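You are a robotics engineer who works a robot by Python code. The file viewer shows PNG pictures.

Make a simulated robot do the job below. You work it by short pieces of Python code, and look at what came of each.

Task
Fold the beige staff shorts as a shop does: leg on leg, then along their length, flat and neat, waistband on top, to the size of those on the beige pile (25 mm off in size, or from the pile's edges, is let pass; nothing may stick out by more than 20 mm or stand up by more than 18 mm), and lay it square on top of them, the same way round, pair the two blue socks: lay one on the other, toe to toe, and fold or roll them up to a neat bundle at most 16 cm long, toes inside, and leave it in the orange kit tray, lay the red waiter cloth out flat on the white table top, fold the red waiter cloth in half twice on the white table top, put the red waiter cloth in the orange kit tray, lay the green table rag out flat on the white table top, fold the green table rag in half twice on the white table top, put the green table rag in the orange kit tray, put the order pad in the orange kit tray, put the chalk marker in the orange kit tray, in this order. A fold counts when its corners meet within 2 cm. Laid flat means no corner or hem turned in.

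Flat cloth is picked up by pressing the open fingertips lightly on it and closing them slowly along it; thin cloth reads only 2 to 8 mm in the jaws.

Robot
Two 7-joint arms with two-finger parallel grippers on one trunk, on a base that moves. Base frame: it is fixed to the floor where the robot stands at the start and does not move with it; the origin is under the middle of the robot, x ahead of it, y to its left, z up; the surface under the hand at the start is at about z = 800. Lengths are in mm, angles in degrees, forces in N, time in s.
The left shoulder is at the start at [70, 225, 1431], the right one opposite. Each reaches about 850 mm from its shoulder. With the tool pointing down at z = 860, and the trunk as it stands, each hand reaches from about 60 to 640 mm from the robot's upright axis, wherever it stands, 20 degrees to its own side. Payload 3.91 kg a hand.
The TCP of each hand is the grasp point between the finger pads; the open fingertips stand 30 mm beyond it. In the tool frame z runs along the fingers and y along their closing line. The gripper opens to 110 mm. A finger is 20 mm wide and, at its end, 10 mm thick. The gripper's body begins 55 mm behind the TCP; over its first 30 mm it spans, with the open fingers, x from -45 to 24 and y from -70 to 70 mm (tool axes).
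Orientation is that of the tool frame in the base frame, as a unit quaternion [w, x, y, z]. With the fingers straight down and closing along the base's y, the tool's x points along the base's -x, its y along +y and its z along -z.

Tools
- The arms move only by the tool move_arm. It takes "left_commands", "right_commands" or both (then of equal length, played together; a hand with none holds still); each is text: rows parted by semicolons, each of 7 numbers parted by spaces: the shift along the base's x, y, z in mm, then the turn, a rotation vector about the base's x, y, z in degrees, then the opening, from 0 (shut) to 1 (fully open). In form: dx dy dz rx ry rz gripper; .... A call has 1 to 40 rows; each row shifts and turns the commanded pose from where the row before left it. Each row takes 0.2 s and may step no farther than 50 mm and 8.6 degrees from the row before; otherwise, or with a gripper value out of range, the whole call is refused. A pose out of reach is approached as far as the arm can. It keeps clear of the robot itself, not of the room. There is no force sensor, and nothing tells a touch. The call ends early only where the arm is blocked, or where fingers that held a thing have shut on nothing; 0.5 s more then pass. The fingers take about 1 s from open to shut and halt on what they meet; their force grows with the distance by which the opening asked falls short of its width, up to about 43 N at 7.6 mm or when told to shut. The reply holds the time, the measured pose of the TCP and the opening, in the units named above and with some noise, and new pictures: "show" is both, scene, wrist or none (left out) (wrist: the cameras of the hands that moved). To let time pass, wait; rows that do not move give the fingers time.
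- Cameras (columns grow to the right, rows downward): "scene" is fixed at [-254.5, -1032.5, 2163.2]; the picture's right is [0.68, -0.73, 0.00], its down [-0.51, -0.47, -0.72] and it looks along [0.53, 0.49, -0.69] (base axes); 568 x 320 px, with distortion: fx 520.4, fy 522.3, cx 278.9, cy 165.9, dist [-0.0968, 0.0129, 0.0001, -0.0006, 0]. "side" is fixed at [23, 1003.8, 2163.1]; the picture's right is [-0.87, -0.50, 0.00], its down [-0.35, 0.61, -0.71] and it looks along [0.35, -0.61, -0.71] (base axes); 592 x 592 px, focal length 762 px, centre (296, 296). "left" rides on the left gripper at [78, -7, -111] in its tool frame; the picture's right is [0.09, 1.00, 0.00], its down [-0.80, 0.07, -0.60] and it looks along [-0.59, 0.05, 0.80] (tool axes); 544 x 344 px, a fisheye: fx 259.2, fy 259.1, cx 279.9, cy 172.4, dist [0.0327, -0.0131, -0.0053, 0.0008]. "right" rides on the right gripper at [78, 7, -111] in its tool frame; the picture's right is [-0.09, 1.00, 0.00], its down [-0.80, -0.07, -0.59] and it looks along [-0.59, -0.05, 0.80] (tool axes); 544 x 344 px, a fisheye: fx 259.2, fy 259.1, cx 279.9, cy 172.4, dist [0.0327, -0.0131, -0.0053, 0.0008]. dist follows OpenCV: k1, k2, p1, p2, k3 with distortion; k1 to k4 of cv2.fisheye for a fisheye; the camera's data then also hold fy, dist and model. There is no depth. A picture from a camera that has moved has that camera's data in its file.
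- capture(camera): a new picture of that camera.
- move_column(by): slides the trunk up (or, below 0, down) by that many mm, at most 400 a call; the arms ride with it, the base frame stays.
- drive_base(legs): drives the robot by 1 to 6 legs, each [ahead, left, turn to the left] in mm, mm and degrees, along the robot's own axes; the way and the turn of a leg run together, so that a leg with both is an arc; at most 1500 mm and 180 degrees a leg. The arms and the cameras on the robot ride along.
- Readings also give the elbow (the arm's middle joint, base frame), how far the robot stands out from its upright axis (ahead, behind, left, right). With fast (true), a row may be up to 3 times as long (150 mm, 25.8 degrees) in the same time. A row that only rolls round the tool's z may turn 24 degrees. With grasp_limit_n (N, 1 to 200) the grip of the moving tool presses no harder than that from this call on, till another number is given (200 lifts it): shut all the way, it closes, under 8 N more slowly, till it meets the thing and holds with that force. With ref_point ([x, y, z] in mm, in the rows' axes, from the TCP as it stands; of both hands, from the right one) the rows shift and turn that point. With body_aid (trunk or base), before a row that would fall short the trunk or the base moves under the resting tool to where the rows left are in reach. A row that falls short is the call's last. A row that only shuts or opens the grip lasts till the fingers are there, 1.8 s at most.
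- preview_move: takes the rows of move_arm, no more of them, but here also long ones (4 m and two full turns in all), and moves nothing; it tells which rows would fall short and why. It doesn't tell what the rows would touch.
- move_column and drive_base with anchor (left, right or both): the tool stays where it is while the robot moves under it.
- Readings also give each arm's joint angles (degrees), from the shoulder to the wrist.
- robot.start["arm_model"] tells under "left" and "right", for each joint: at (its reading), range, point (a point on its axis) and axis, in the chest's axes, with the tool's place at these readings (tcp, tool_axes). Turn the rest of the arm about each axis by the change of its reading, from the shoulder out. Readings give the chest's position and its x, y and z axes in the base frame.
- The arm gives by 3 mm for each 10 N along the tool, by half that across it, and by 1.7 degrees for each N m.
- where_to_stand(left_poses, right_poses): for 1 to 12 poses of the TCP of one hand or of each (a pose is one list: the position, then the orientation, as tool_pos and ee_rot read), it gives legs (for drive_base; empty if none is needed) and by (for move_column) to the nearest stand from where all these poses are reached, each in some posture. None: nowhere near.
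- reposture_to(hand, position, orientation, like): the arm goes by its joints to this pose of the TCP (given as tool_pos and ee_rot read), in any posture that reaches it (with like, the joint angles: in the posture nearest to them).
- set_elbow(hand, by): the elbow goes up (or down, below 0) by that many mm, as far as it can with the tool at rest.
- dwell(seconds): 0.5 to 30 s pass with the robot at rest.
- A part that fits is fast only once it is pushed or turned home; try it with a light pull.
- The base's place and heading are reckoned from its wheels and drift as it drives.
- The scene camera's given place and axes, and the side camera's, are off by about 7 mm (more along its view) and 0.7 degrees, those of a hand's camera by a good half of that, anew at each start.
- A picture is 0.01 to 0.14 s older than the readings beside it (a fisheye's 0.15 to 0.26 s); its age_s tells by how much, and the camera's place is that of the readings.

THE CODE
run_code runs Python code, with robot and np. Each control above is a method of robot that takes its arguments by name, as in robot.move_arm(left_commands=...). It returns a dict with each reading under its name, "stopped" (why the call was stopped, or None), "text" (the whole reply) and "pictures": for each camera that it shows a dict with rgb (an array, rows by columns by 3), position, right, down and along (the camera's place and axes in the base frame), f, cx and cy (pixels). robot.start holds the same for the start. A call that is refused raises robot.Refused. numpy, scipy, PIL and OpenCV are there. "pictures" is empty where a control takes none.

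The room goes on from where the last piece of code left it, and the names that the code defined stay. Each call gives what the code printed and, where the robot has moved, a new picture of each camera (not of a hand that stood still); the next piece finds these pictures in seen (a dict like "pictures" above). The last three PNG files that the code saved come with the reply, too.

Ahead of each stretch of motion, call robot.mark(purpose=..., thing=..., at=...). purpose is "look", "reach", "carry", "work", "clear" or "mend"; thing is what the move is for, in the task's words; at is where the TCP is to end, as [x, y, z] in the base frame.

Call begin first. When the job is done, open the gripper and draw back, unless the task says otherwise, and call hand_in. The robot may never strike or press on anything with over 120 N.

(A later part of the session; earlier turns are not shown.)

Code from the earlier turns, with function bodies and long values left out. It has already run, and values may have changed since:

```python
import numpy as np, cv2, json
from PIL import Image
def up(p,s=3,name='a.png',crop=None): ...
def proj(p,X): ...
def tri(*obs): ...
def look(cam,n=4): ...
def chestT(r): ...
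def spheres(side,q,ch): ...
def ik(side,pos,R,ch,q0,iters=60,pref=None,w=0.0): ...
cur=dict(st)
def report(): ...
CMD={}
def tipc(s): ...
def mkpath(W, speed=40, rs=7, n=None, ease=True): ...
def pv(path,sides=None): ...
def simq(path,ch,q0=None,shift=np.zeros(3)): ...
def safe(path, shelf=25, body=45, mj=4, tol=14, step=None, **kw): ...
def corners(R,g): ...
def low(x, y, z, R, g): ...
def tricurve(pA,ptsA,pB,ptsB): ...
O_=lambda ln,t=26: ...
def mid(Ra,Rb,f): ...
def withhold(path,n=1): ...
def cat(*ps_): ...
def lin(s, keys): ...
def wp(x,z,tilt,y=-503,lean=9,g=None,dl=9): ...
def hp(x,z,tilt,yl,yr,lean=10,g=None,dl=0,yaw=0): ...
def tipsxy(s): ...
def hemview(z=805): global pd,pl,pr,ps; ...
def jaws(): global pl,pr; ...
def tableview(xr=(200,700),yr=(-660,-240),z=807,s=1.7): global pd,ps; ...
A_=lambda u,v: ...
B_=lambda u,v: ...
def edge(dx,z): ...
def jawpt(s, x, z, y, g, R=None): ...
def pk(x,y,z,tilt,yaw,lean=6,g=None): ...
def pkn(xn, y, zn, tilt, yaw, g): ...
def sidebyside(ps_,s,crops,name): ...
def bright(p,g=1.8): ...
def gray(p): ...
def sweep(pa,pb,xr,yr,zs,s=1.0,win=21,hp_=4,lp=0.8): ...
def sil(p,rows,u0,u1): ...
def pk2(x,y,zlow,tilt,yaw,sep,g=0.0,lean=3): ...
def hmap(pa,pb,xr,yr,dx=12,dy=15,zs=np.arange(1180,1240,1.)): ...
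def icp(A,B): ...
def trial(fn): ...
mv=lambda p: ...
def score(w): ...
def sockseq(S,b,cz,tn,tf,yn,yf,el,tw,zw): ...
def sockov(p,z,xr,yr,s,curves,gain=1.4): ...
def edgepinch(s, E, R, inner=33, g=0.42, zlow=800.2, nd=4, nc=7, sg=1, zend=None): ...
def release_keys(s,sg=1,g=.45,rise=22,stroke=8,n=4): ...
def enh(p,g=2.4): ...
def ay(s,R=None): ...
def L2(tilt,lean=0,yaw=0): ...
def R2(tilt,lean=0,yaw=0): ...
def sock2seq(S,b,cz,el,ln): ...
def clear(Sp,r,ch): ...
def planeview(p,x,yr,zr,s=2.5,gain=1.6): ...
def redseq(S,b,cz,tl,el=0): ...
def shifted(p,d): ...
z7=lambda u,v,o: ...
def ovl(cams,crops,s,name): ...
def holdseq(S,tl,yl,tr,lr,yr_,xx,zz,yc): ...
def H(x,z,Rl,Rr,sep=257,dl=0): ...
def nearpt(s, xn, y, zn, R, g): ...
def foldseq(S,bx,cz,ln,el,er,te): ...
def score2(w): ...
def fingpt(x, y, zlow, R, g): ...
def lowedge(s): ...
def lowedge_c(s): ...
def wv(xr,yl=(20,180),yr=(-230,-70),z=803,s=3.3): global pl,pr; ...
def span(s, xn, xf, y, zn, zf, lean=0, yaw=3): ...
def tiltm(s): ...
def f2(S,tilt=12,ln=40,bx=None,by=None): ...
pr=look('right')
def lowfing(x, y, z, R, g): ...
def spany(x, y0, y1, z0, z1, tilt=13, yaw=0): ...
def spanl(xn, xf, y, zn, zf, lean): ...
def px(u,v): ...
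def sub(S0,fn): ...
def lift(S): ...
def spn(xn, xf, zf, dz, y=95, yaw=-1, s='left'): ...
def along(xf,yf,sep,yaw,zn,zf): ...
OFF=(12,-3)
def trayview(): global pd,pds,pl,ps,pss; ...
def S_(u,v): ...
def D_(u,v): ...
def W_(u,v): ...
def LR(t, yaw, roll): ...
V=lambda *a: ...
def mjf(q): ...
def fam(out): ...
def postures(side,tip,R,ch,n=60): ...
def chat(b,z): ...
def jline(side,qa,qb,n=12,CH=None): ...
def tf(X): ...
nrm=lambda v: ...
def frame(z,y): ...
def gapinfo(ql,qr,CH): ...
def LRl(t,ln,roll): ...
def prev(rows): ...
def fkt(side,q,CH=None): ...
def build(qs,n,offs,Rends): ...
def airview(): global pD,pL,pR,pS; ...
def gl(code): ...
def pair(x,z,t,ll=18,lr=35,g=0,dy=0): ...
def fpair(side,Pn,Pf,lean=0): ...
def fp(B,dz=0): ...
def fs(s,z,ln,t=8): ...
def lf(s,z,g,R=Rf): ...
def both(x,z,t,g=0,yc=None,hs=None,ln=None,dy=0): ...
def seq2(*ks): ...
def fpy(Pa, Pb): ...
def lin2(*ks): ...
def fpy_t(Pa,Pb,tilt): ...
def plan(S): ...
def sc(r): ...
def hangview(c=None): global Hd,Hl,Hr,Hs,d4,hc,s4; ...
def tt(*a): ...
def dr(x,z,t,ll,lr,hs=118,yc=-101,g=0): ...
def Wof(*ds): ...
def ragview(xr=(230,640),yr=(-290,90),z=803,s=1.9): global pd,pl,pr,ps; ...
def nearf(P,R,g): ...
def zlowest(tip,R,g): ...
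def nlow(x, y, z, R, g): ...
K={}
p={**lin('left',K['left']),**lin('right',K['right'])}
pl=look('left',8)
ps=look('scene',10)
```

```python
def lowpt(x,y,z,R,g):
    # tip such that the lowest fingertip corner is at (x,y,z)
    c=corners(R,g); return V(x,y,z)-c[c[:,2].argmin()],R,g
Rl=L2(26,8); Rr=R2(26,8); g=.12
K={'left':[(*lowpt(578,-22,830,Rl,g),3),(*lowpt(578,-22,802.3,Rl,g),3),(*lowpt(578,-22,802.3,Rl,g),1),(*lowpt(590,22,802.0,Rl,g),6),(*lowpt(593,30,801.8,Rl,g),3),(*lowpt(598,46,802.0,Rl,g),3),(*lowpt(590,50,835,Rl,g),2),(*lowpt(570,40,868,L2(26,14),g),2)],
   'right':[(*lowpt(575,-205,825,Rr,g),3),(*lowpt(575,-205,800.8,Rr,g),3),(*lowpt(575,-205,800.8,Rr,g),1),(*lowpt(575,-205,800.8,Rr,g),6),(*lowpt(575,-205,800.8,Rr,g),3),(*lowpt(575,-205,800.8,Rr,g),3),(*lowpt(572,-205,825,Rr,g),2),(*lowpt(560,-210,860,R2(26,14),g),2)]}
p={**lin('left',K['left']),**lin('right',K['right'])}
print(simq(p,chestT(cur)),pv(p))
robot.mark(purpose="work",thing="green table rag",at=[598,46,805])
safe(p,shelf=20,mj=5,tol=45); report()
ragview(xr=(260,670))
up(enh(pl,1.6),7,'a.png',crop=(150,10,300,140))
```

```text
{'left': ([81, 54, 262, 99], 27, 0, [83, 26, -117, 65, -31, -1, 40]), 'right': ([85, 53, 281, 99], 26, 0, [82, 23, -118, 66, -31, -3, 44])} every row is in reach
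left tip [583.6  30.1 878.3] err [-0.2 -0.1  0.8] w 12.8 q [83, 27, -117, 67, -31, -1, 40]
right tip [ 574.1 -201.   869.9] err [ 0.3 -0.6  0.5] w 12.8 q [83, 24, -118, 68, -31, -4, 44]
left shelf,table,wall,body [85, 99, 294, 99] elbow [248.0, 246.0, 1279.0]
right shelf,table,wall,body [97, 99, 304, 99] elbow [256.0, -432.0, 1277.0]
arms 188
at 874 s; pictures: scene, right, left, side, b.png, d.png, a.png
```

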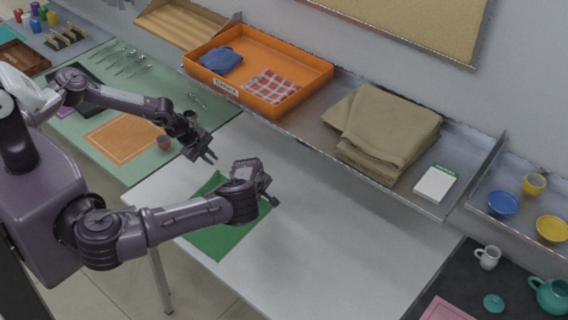

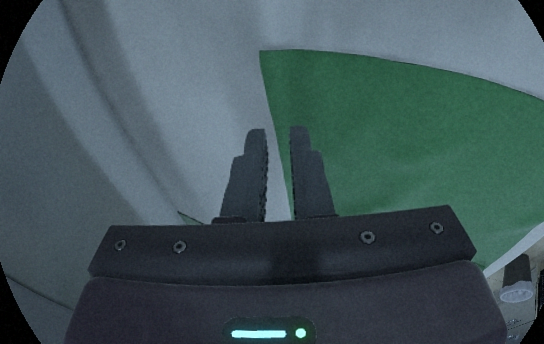

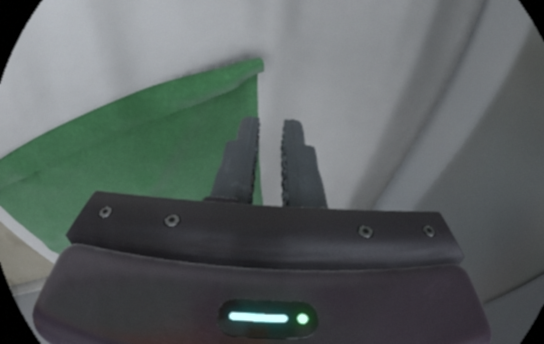

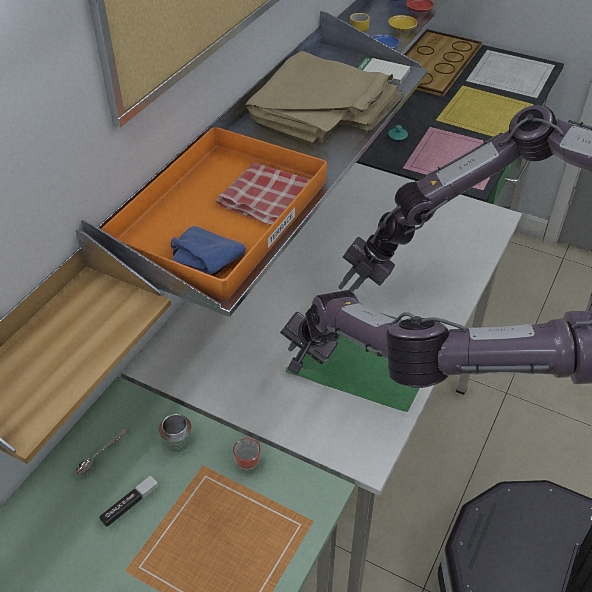

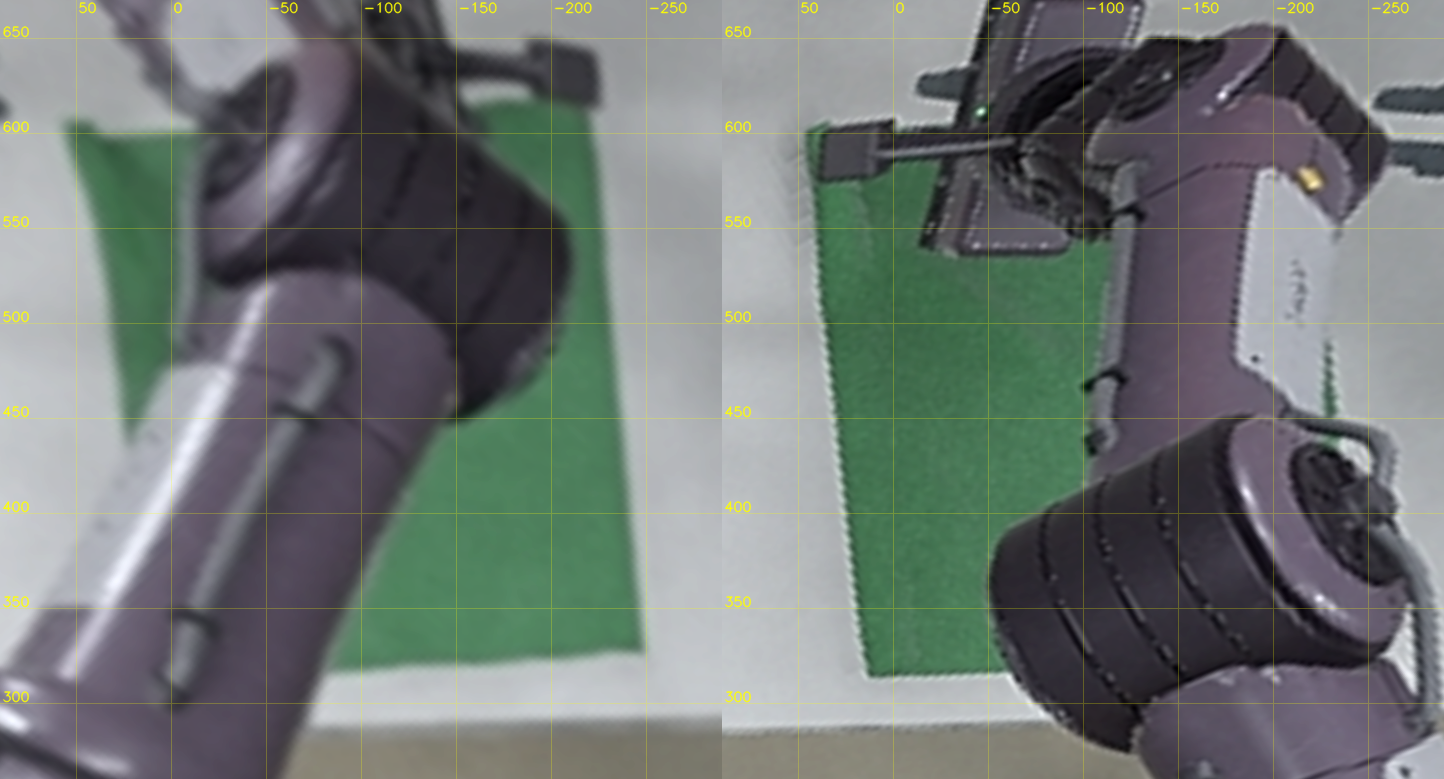

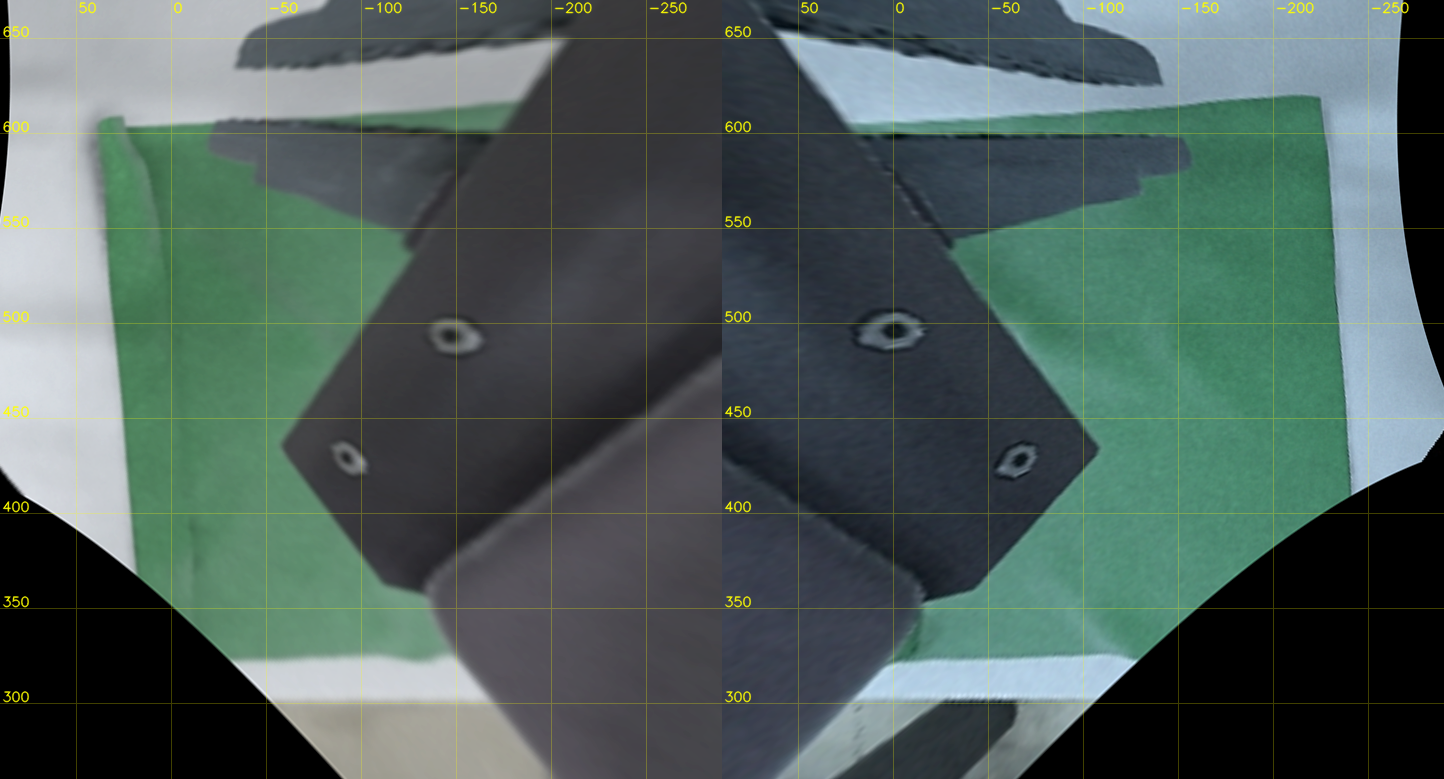

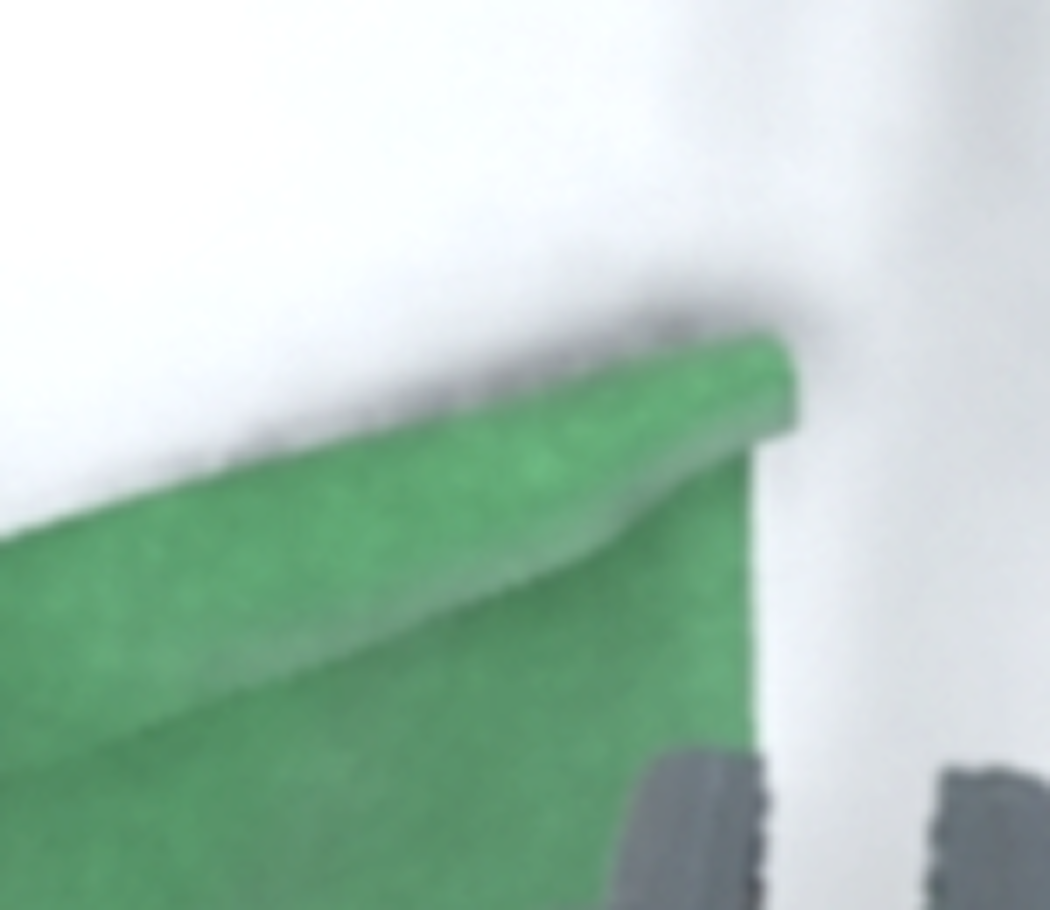

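```python
Rl=L2(26,0); Rr=R2(26,4); g=.12
def edgept(x,y,z,R,g):
    # tip such that the middle of the lowest fingertip edge is at (x,y,z)
    c=corners(R,g); i=np.argsort(c[:,2])[:2]; m=c[i].mean(0); return V(x-m[0],y-m[1],z-c[:,2].min()),R,g
K={'left':[(*edgept(596,28,826,Rl,g),3),(*edgept(596,29,820,Rl,g),2),(*edgept(597,40,800.2,Rl,g),5),(*edgept(598,45,800.2,Rl,g),3),(*edgept(598,45,800.2,Rl,g),6),(*edgept(595,48,830,Rl,g),2),(*edgept(560,35,870,L2(24,12),g),2)],
   'right':[(*edgept(590,-195,815,Rr,g),3),(*edgept(590,-195,799.6,Rr,g),2),(*edgept(590,-195,799.6,Rr,g),5),(*edgept(590,-195,799.6,Rr,g),3),(*edgept(590,-195,799.6,Rr,g),6),(*edgept(588,-195,825,Rr,g),2),(*edgept(555,-205,865,R2(24,14),g),2)]}
p={**lin('left',K['left']),**lin('right',K['right'])}
print(simq(p,chestT(cur)),pv(p))
robot.mark(purpose="work",thing="green table rag",at=[598,45,805])
safe(p,shelf=20,mj=5,tol=45); report()
ragview(xr=(260,670))
up(enh(pl,1.6),7,'a.png',crop=(190,10,340,140))
```

```text
{'left': ([74, 51, 262, 99], 25, 0, [84, 26, -117, 66, -35, -1, 42]), 'right': ([83, 51, 270, 99], 25, 0, [84, 23, -118, 68, -33, -3, 45])} every row is in reach
left tip [575.6  34.4 878.6] err [ 0.6 -0.5 -0.1] w 12.8 q [84, 27, -117, 68, -35, -2, 42]
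right tip [ 565.1 -195.4  874.6] err [ 0.6 -0.   0.7] w 12.8 q [84, 24, -118, 69, -34, -3, 46]
left shelf,table,wall,body [84, 99, 298, 99] elbow [250.0, 244.0, 1282.0]
right shelf,table,wall,body [95, 99, 308, 99] elbow [257.0, -431.0, 1281.0]
arms 182
at 879 s; pictures: scene, right, left, side, b.png, d.png, a.png
```

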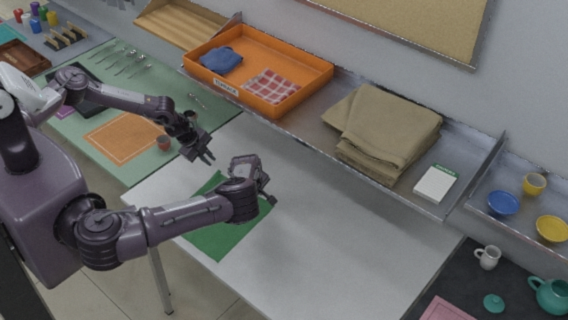

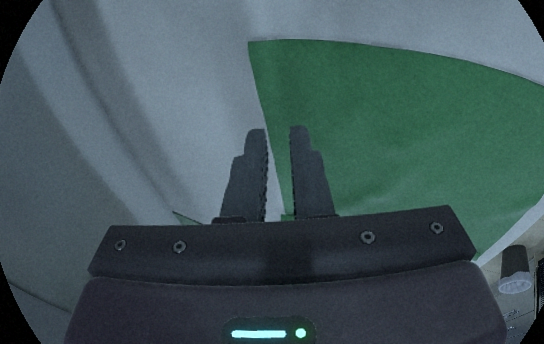

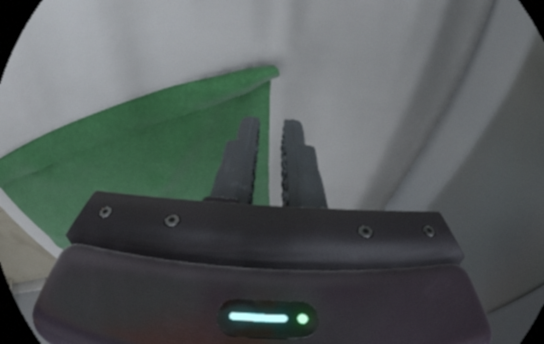

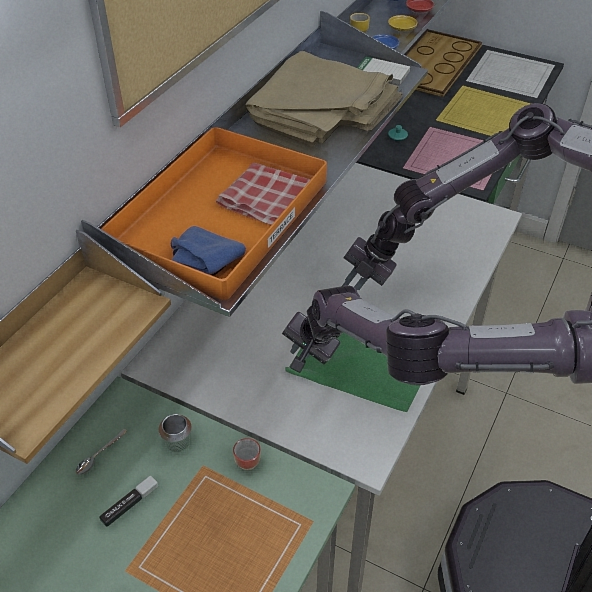

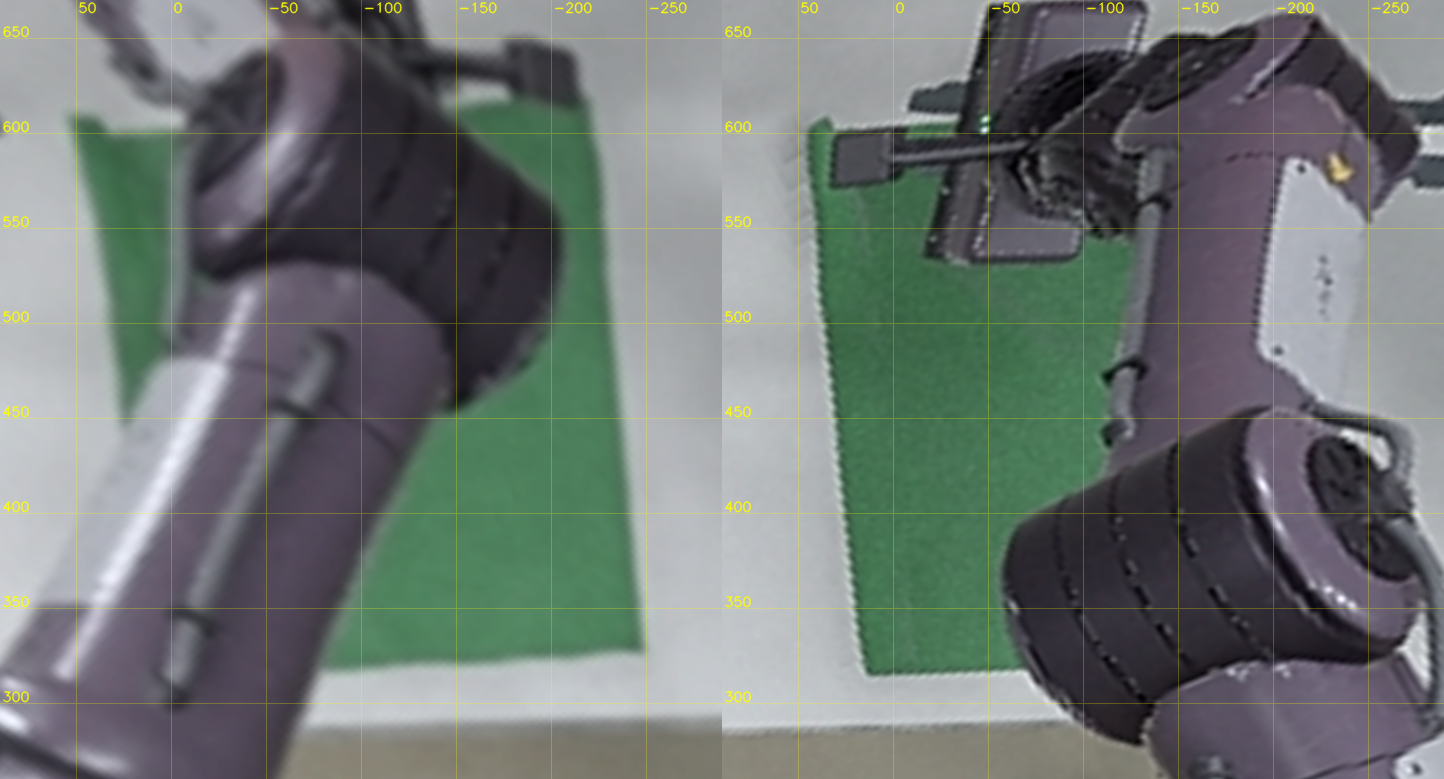

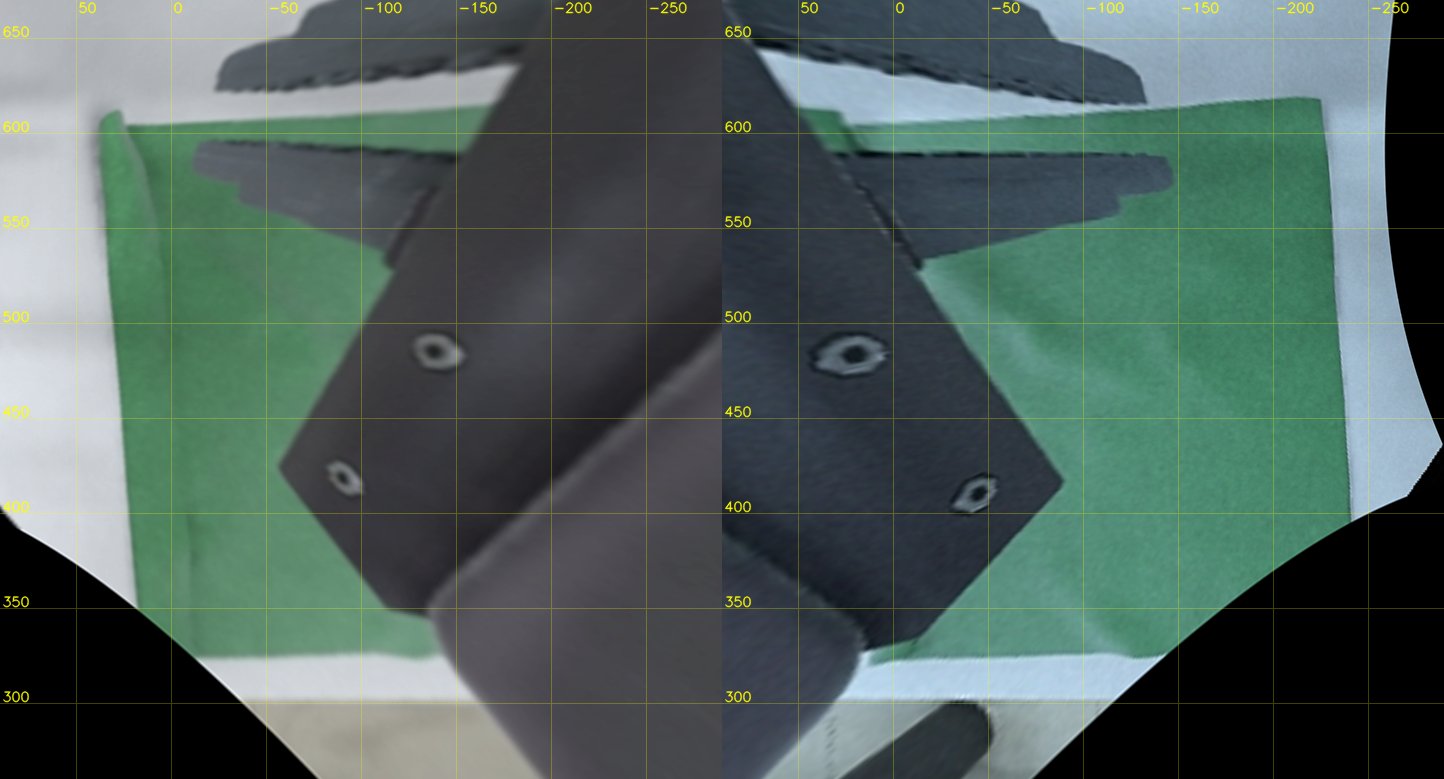

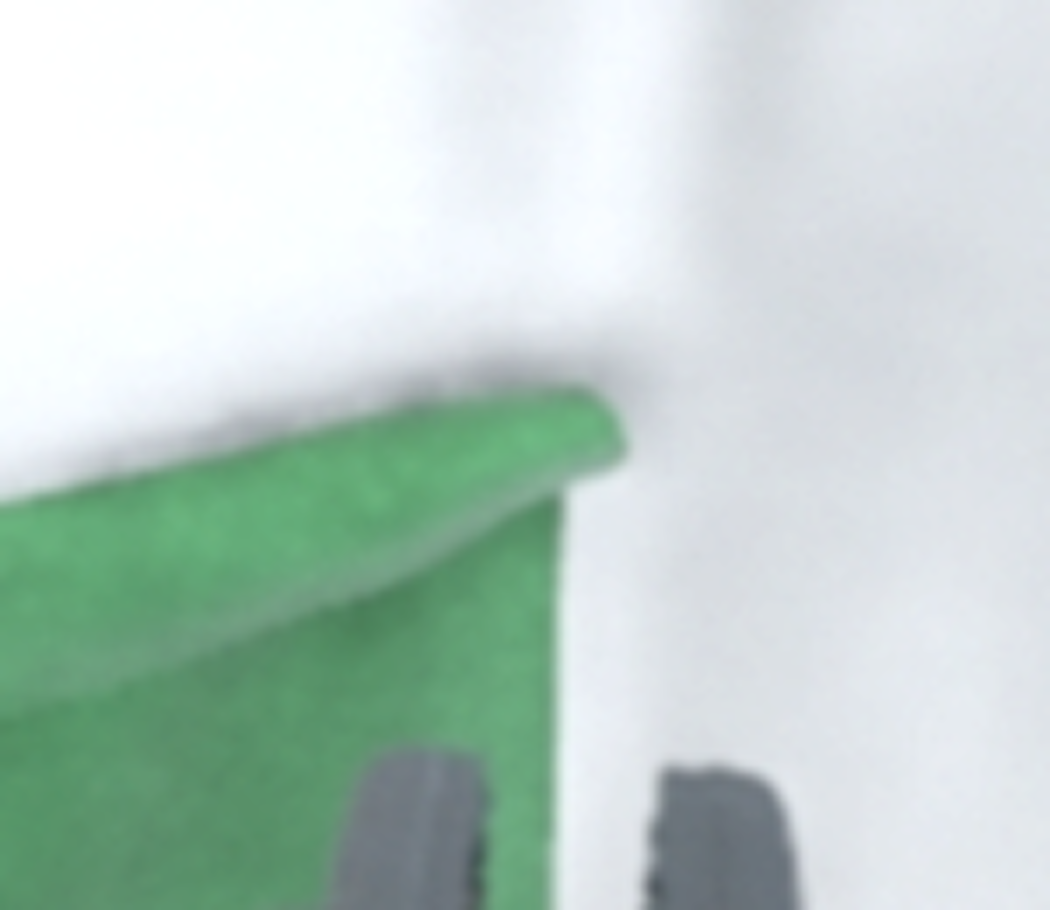

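```python
g=.12; Rl=L2(8,14); Rr=R2(8,14)
p=mkpath({'left':[(V(450,10,880),L2(14,16),g),lowpt(369,-18,850,Rl,g)],'right':[(V(450,-215,880),R2(14,16),g),lowpt(379,-209,850,Rr,g)]},35,6)
print(len(p['left'][0]),simq(p,chestT(cur)),pv(p))
robot.mark(purpose="reach",thing="green table rag",at=[374,-113,853])
safe(p,shelf=20,mj=3,tol=45); report()
ragview(xr=(250,660))
```

```text
8 {'left': ([93, 99, 310, 99], 30, 0, [83, 32, -115, 95, -45, -9, 58]), 'right': ([103, 99, 319, 99], 28, 0, [85, 35, -118, 95, -43, -6, 56])} every row is in reach
left tip [386.1 -27.4 854.9] err [0.7 0.4 0.2] w 12.8 q [83, 33, -116, 96, -44, -9, 59]
right tip [ 396.1 -199.8  855.7] err [ 0.9 -0.4  1. ] w 12.8 q [85, 35, -118, 95, -43, -6, 56]
left shelf,table,wall,body [204, 99, 455, 99] elbow [235.0, 272.0, 1280.0]
right shelf,table,wall,body [196, 99, 444, 99] elbow [231.0, -485.0, 1288.0]
arms 129
at 882 s; pictures: scene, right, left, side, b.png, d.png
```

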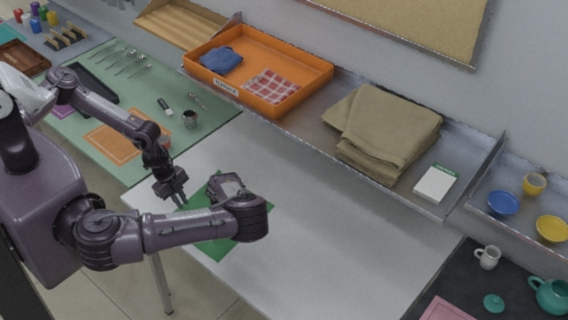

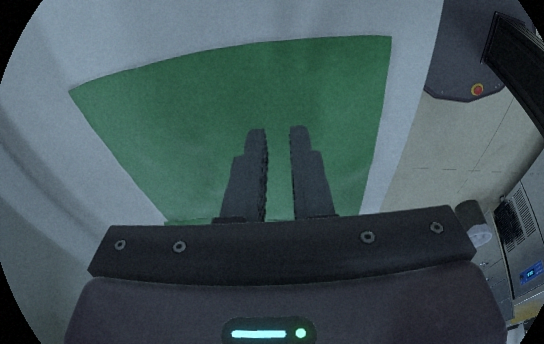

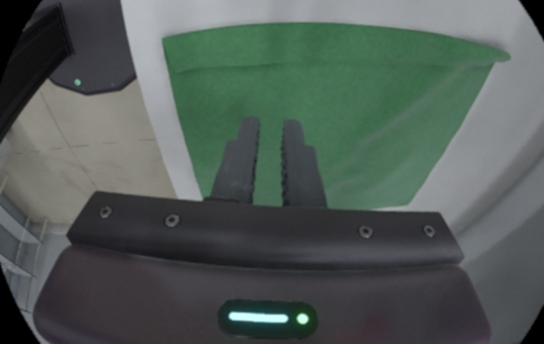

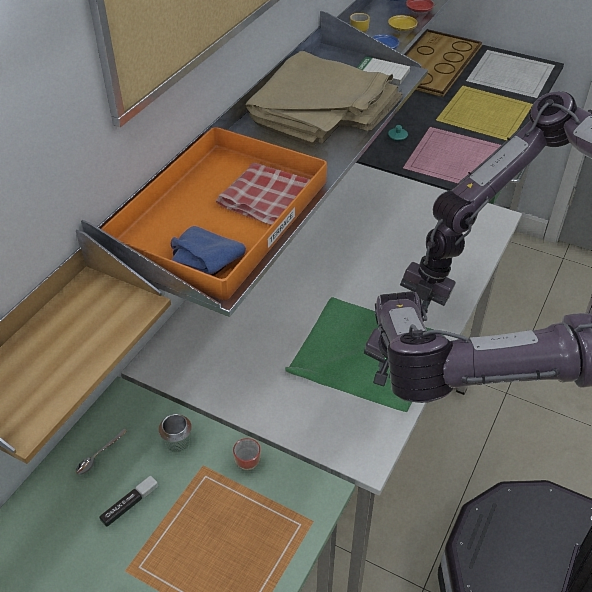

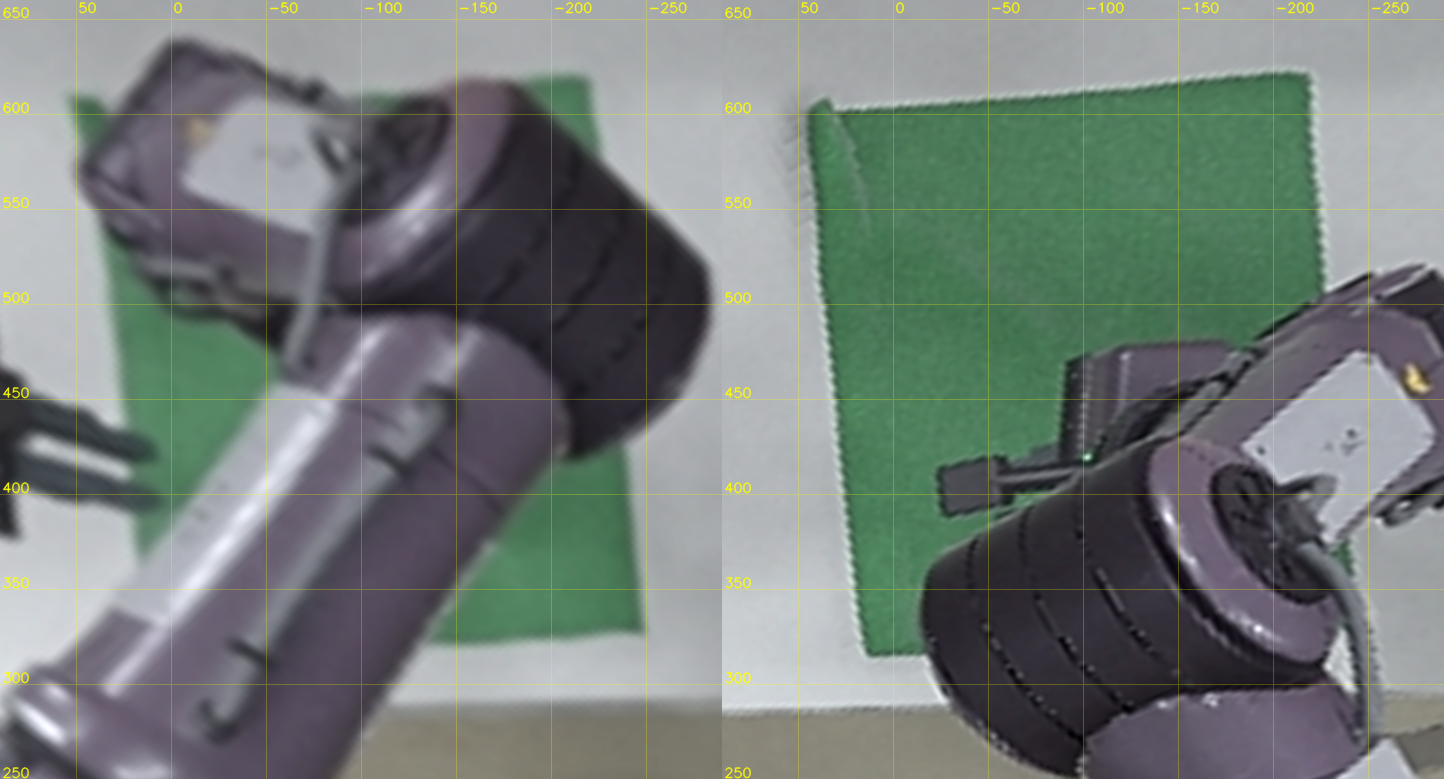

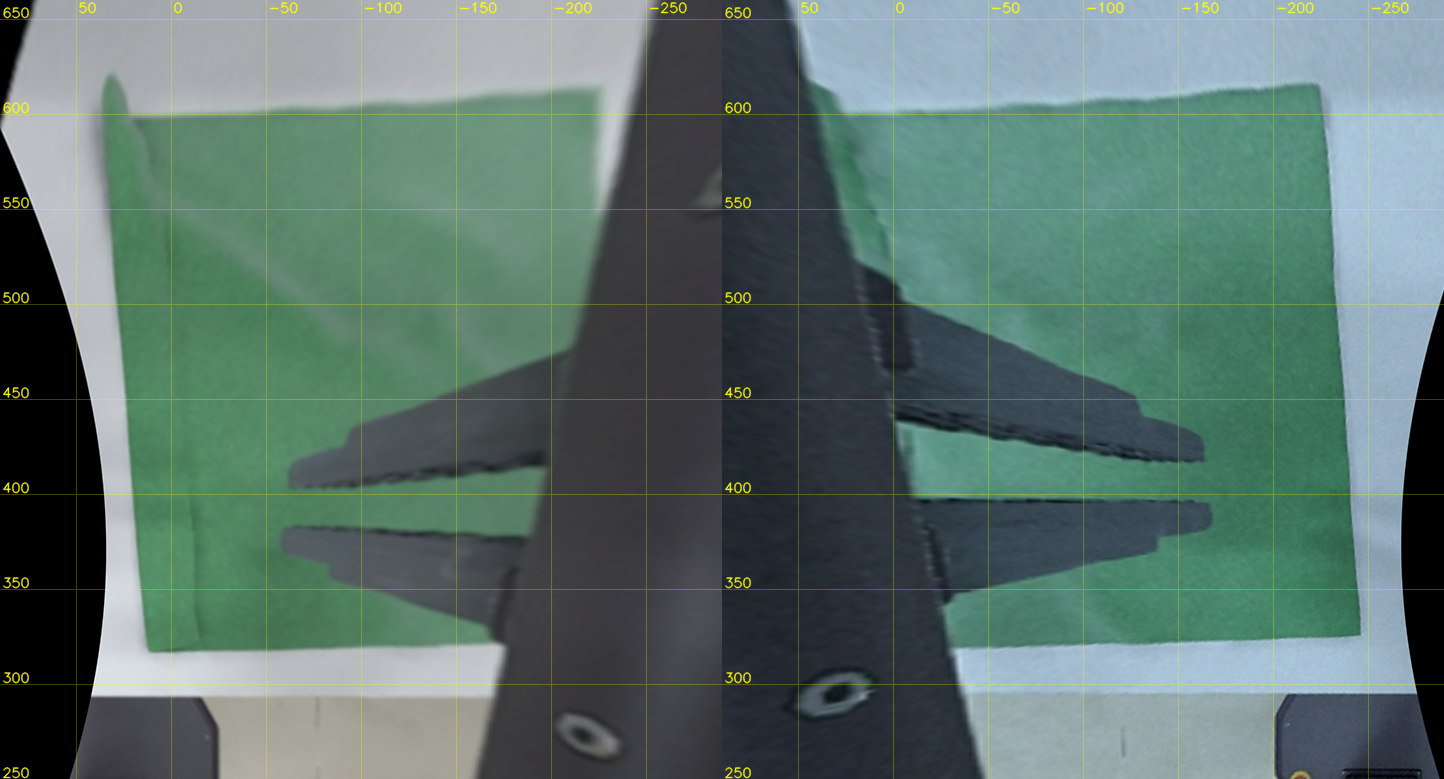

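```python
pl=look('left',16); pr=look('right',12); pd=look('side',16)
def contrast(im,lo=2,hi=98):
    g_=im[...,1].astype(float); m=(im[...,1].astype(int)-im[...,0])>15
    a,b=np.percentile(g_[m],[lo,hi]); return np.clip((g_-a)/(b-a)*220+20,0,255).astype(np.uint8)
im=pl['rgb'][10:110,150:330]; Image.fromarray(cv2.resize(contrast(im),None,fx=7,fy=7,interpolation=cv2.INTER_CUBIC)).save('a.png')
up(enh(pl,1.7),7,'b.png',crop=(350,10,530,110))
up(enh(pd,1.6),9,'d.png',crop=(278,345,418,420))
```

```text
at 882 s; pictures: a.png, b.png, d.png
```

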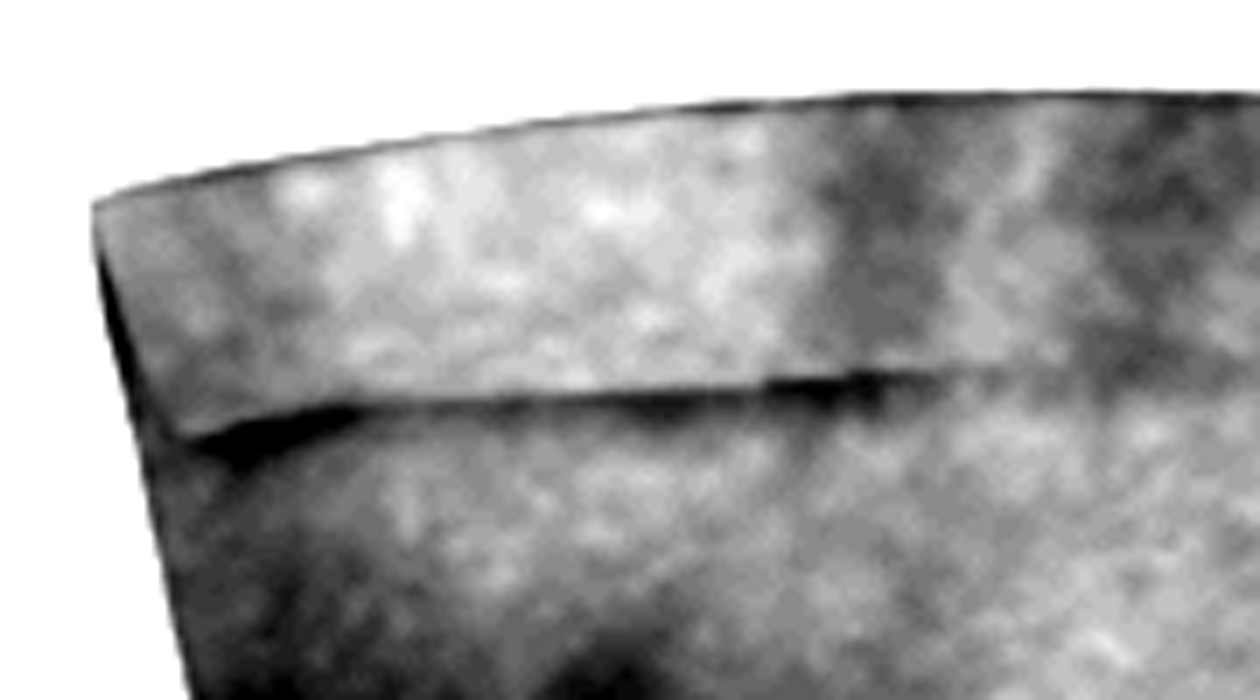

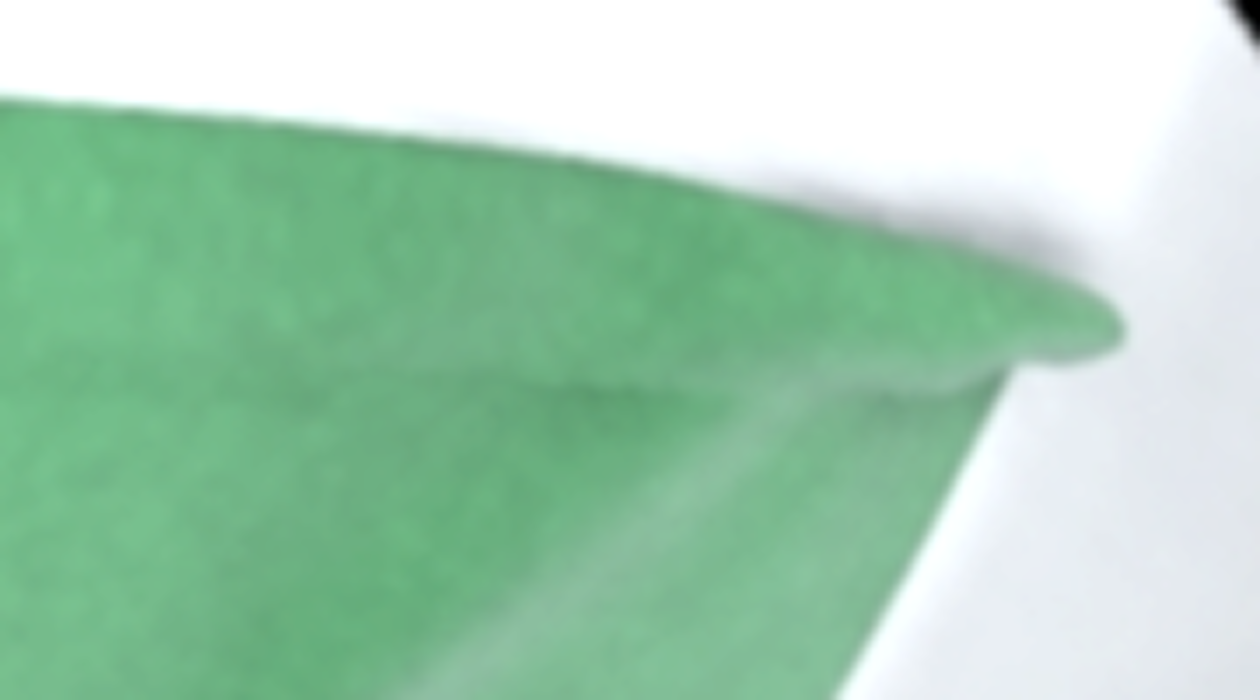

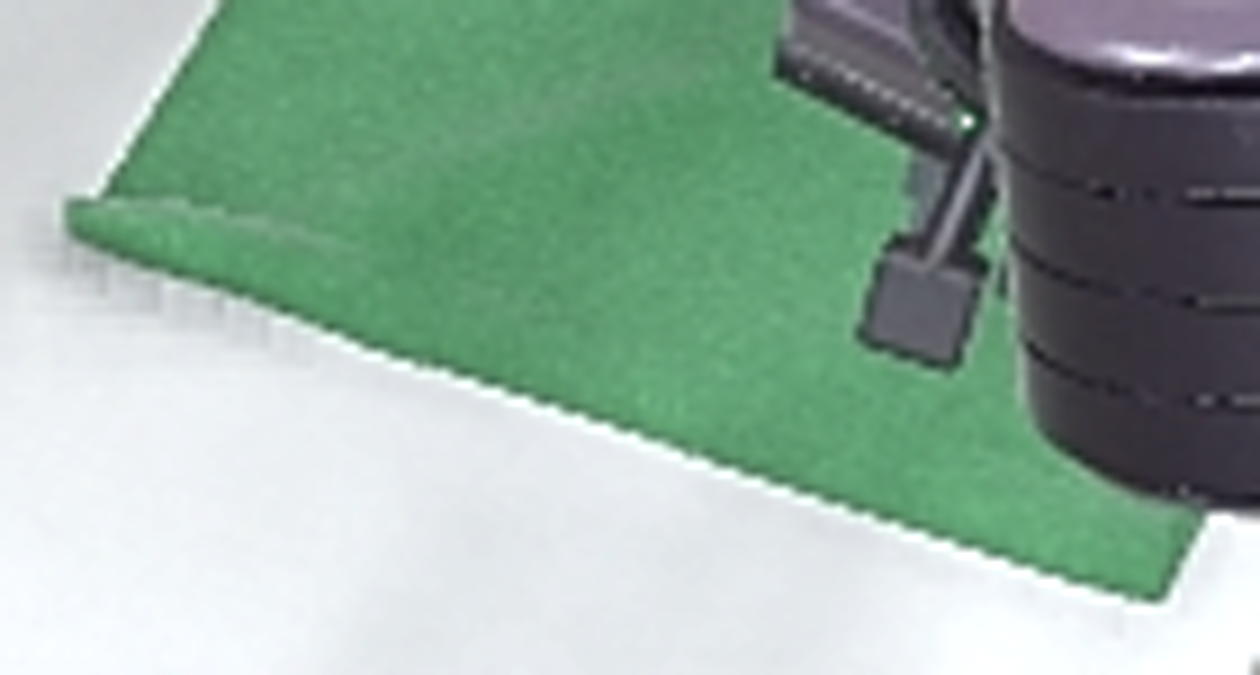

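```python
def yfold(x): return 12+(x-318)*(38-12)/(590-318)
Rp=R2(0,20); gp=.8; pin=lowpt(0,0,0,Rp,gp)[0]; pin=V(470,-95,799.4-corners(Rp,gp)[:,2].min())
def plo(x,dy,t,z=802.4,ln=4): return (*edgept(x,yfold(x)+dy,z,L2(t,ln),0),)
KL=[(*plo(470,-40,14,850),4),(*plo(575,-38,23,825),4),(*plo(580,-36,23),3),(*plo(580,-36,23),1),(*plo(580,-4,23),5)]
KR=[(pin+V(-15,-30,35),Rp,gp,4),(pin+V(0,0,8),Rp,gp,4),(pin,Rp,gp,3),(pin,Rp,gp,1),(pin,Rp,gp,5)]
KL2=[(*plo(500,-4,10),6),(*plo(400,-4,-3),7),(*plo(305,-4,-8),7)]
p={**lin('left',KL+KL2),**lin('right',KR+[(pin,Rp,gp,20)])}
print(simq(p,chestT(cur)),pv(p))
def mingap(p):
    q={s:np.array(cur[s+'_joint angles'],float) for s in ('left','right')}; ch=chestT(cur); out=[]
    for i in range(len(p['left'][0])):
        sp={}
        for s in q: q[s],_=ik(s,p[s][0][i],p[s][1][i],ch,q[s]); sp[s]=spheres(s,q[s],ch)
        out.append(int((np.linalg.norm(sp['left'][0][:,None]-sp['right'][0][None],axis=2)-sp['left'][1][:,None]-sp['right'][1][None]).min()))
    return out
print(mingap(p))
```

```text
{'left': ([88, 55, 279, 99], 24, 0, [78, 28, -118, 92, -57, -3, 64]), 'right': ([110, 74, 349, 99], 28, 0, [74, 6, -117, 49, -42, 19, 52])} every row is in reach
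[110, 93, 76, 59, 56, 55, 51, 42, 43, 44, 46, 46, 52, 58, 64, 71, 77, 77, 77, 78, 75, 72, 69, 65, 62, 61, 60, 61, 55, 50, 49, 49, 50, 52, 56, 61, 67]
at 882 s; pictures: scene, side
```

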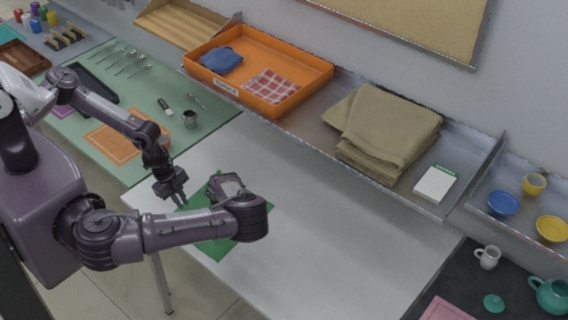

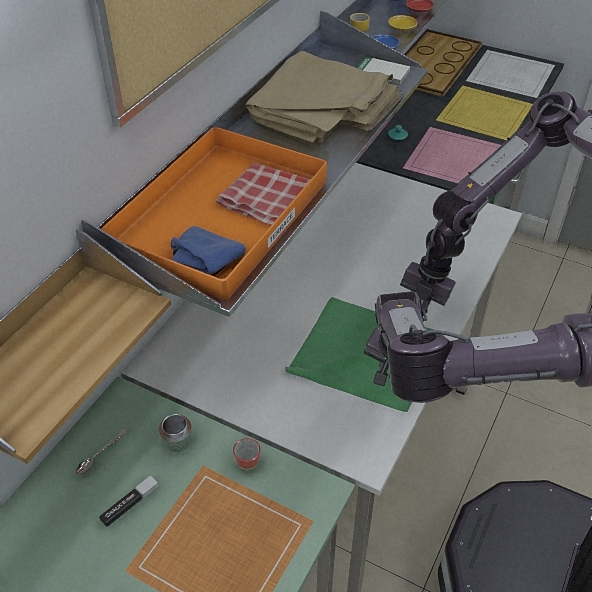

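```python
KL=[(*plo(470,-40,14,850),4),(*plo(578,-42,23,828),4),(*plo(584,-41,23),3),(*plo(584,-41,23),1),(*plo(584,-4,23),5)]
p={**lin('left',KL),**lin('right',KR)}
robot.mark(purpose="mend",thing="green table rag",at=KL[-1][0].round().tolist())
safe(p,shelf=20,mj=5,tol=45)
pl=look('left',6); pr=look('right',4)
up(enh(pl,1.6),4,'a.png',crop=(40,50,360,230)); up(enh(pr,1.6),2.5,'b.png',crop=(0,0,544,230))
```

```text
left tip [592.7  33.4 806.6] err [-0.5  0.1 -0.4] w 0.0 q [76, 12, -122, 46, -35, 0, 43]
right tip [472.3 -94.6 804.6] err [2.3 0.5 1.8] w 87.8 q [74, 7, -115, 50, -44, 17, 51]
at 886 s; pictures: scene, right, left, side, a.png, b.png
```

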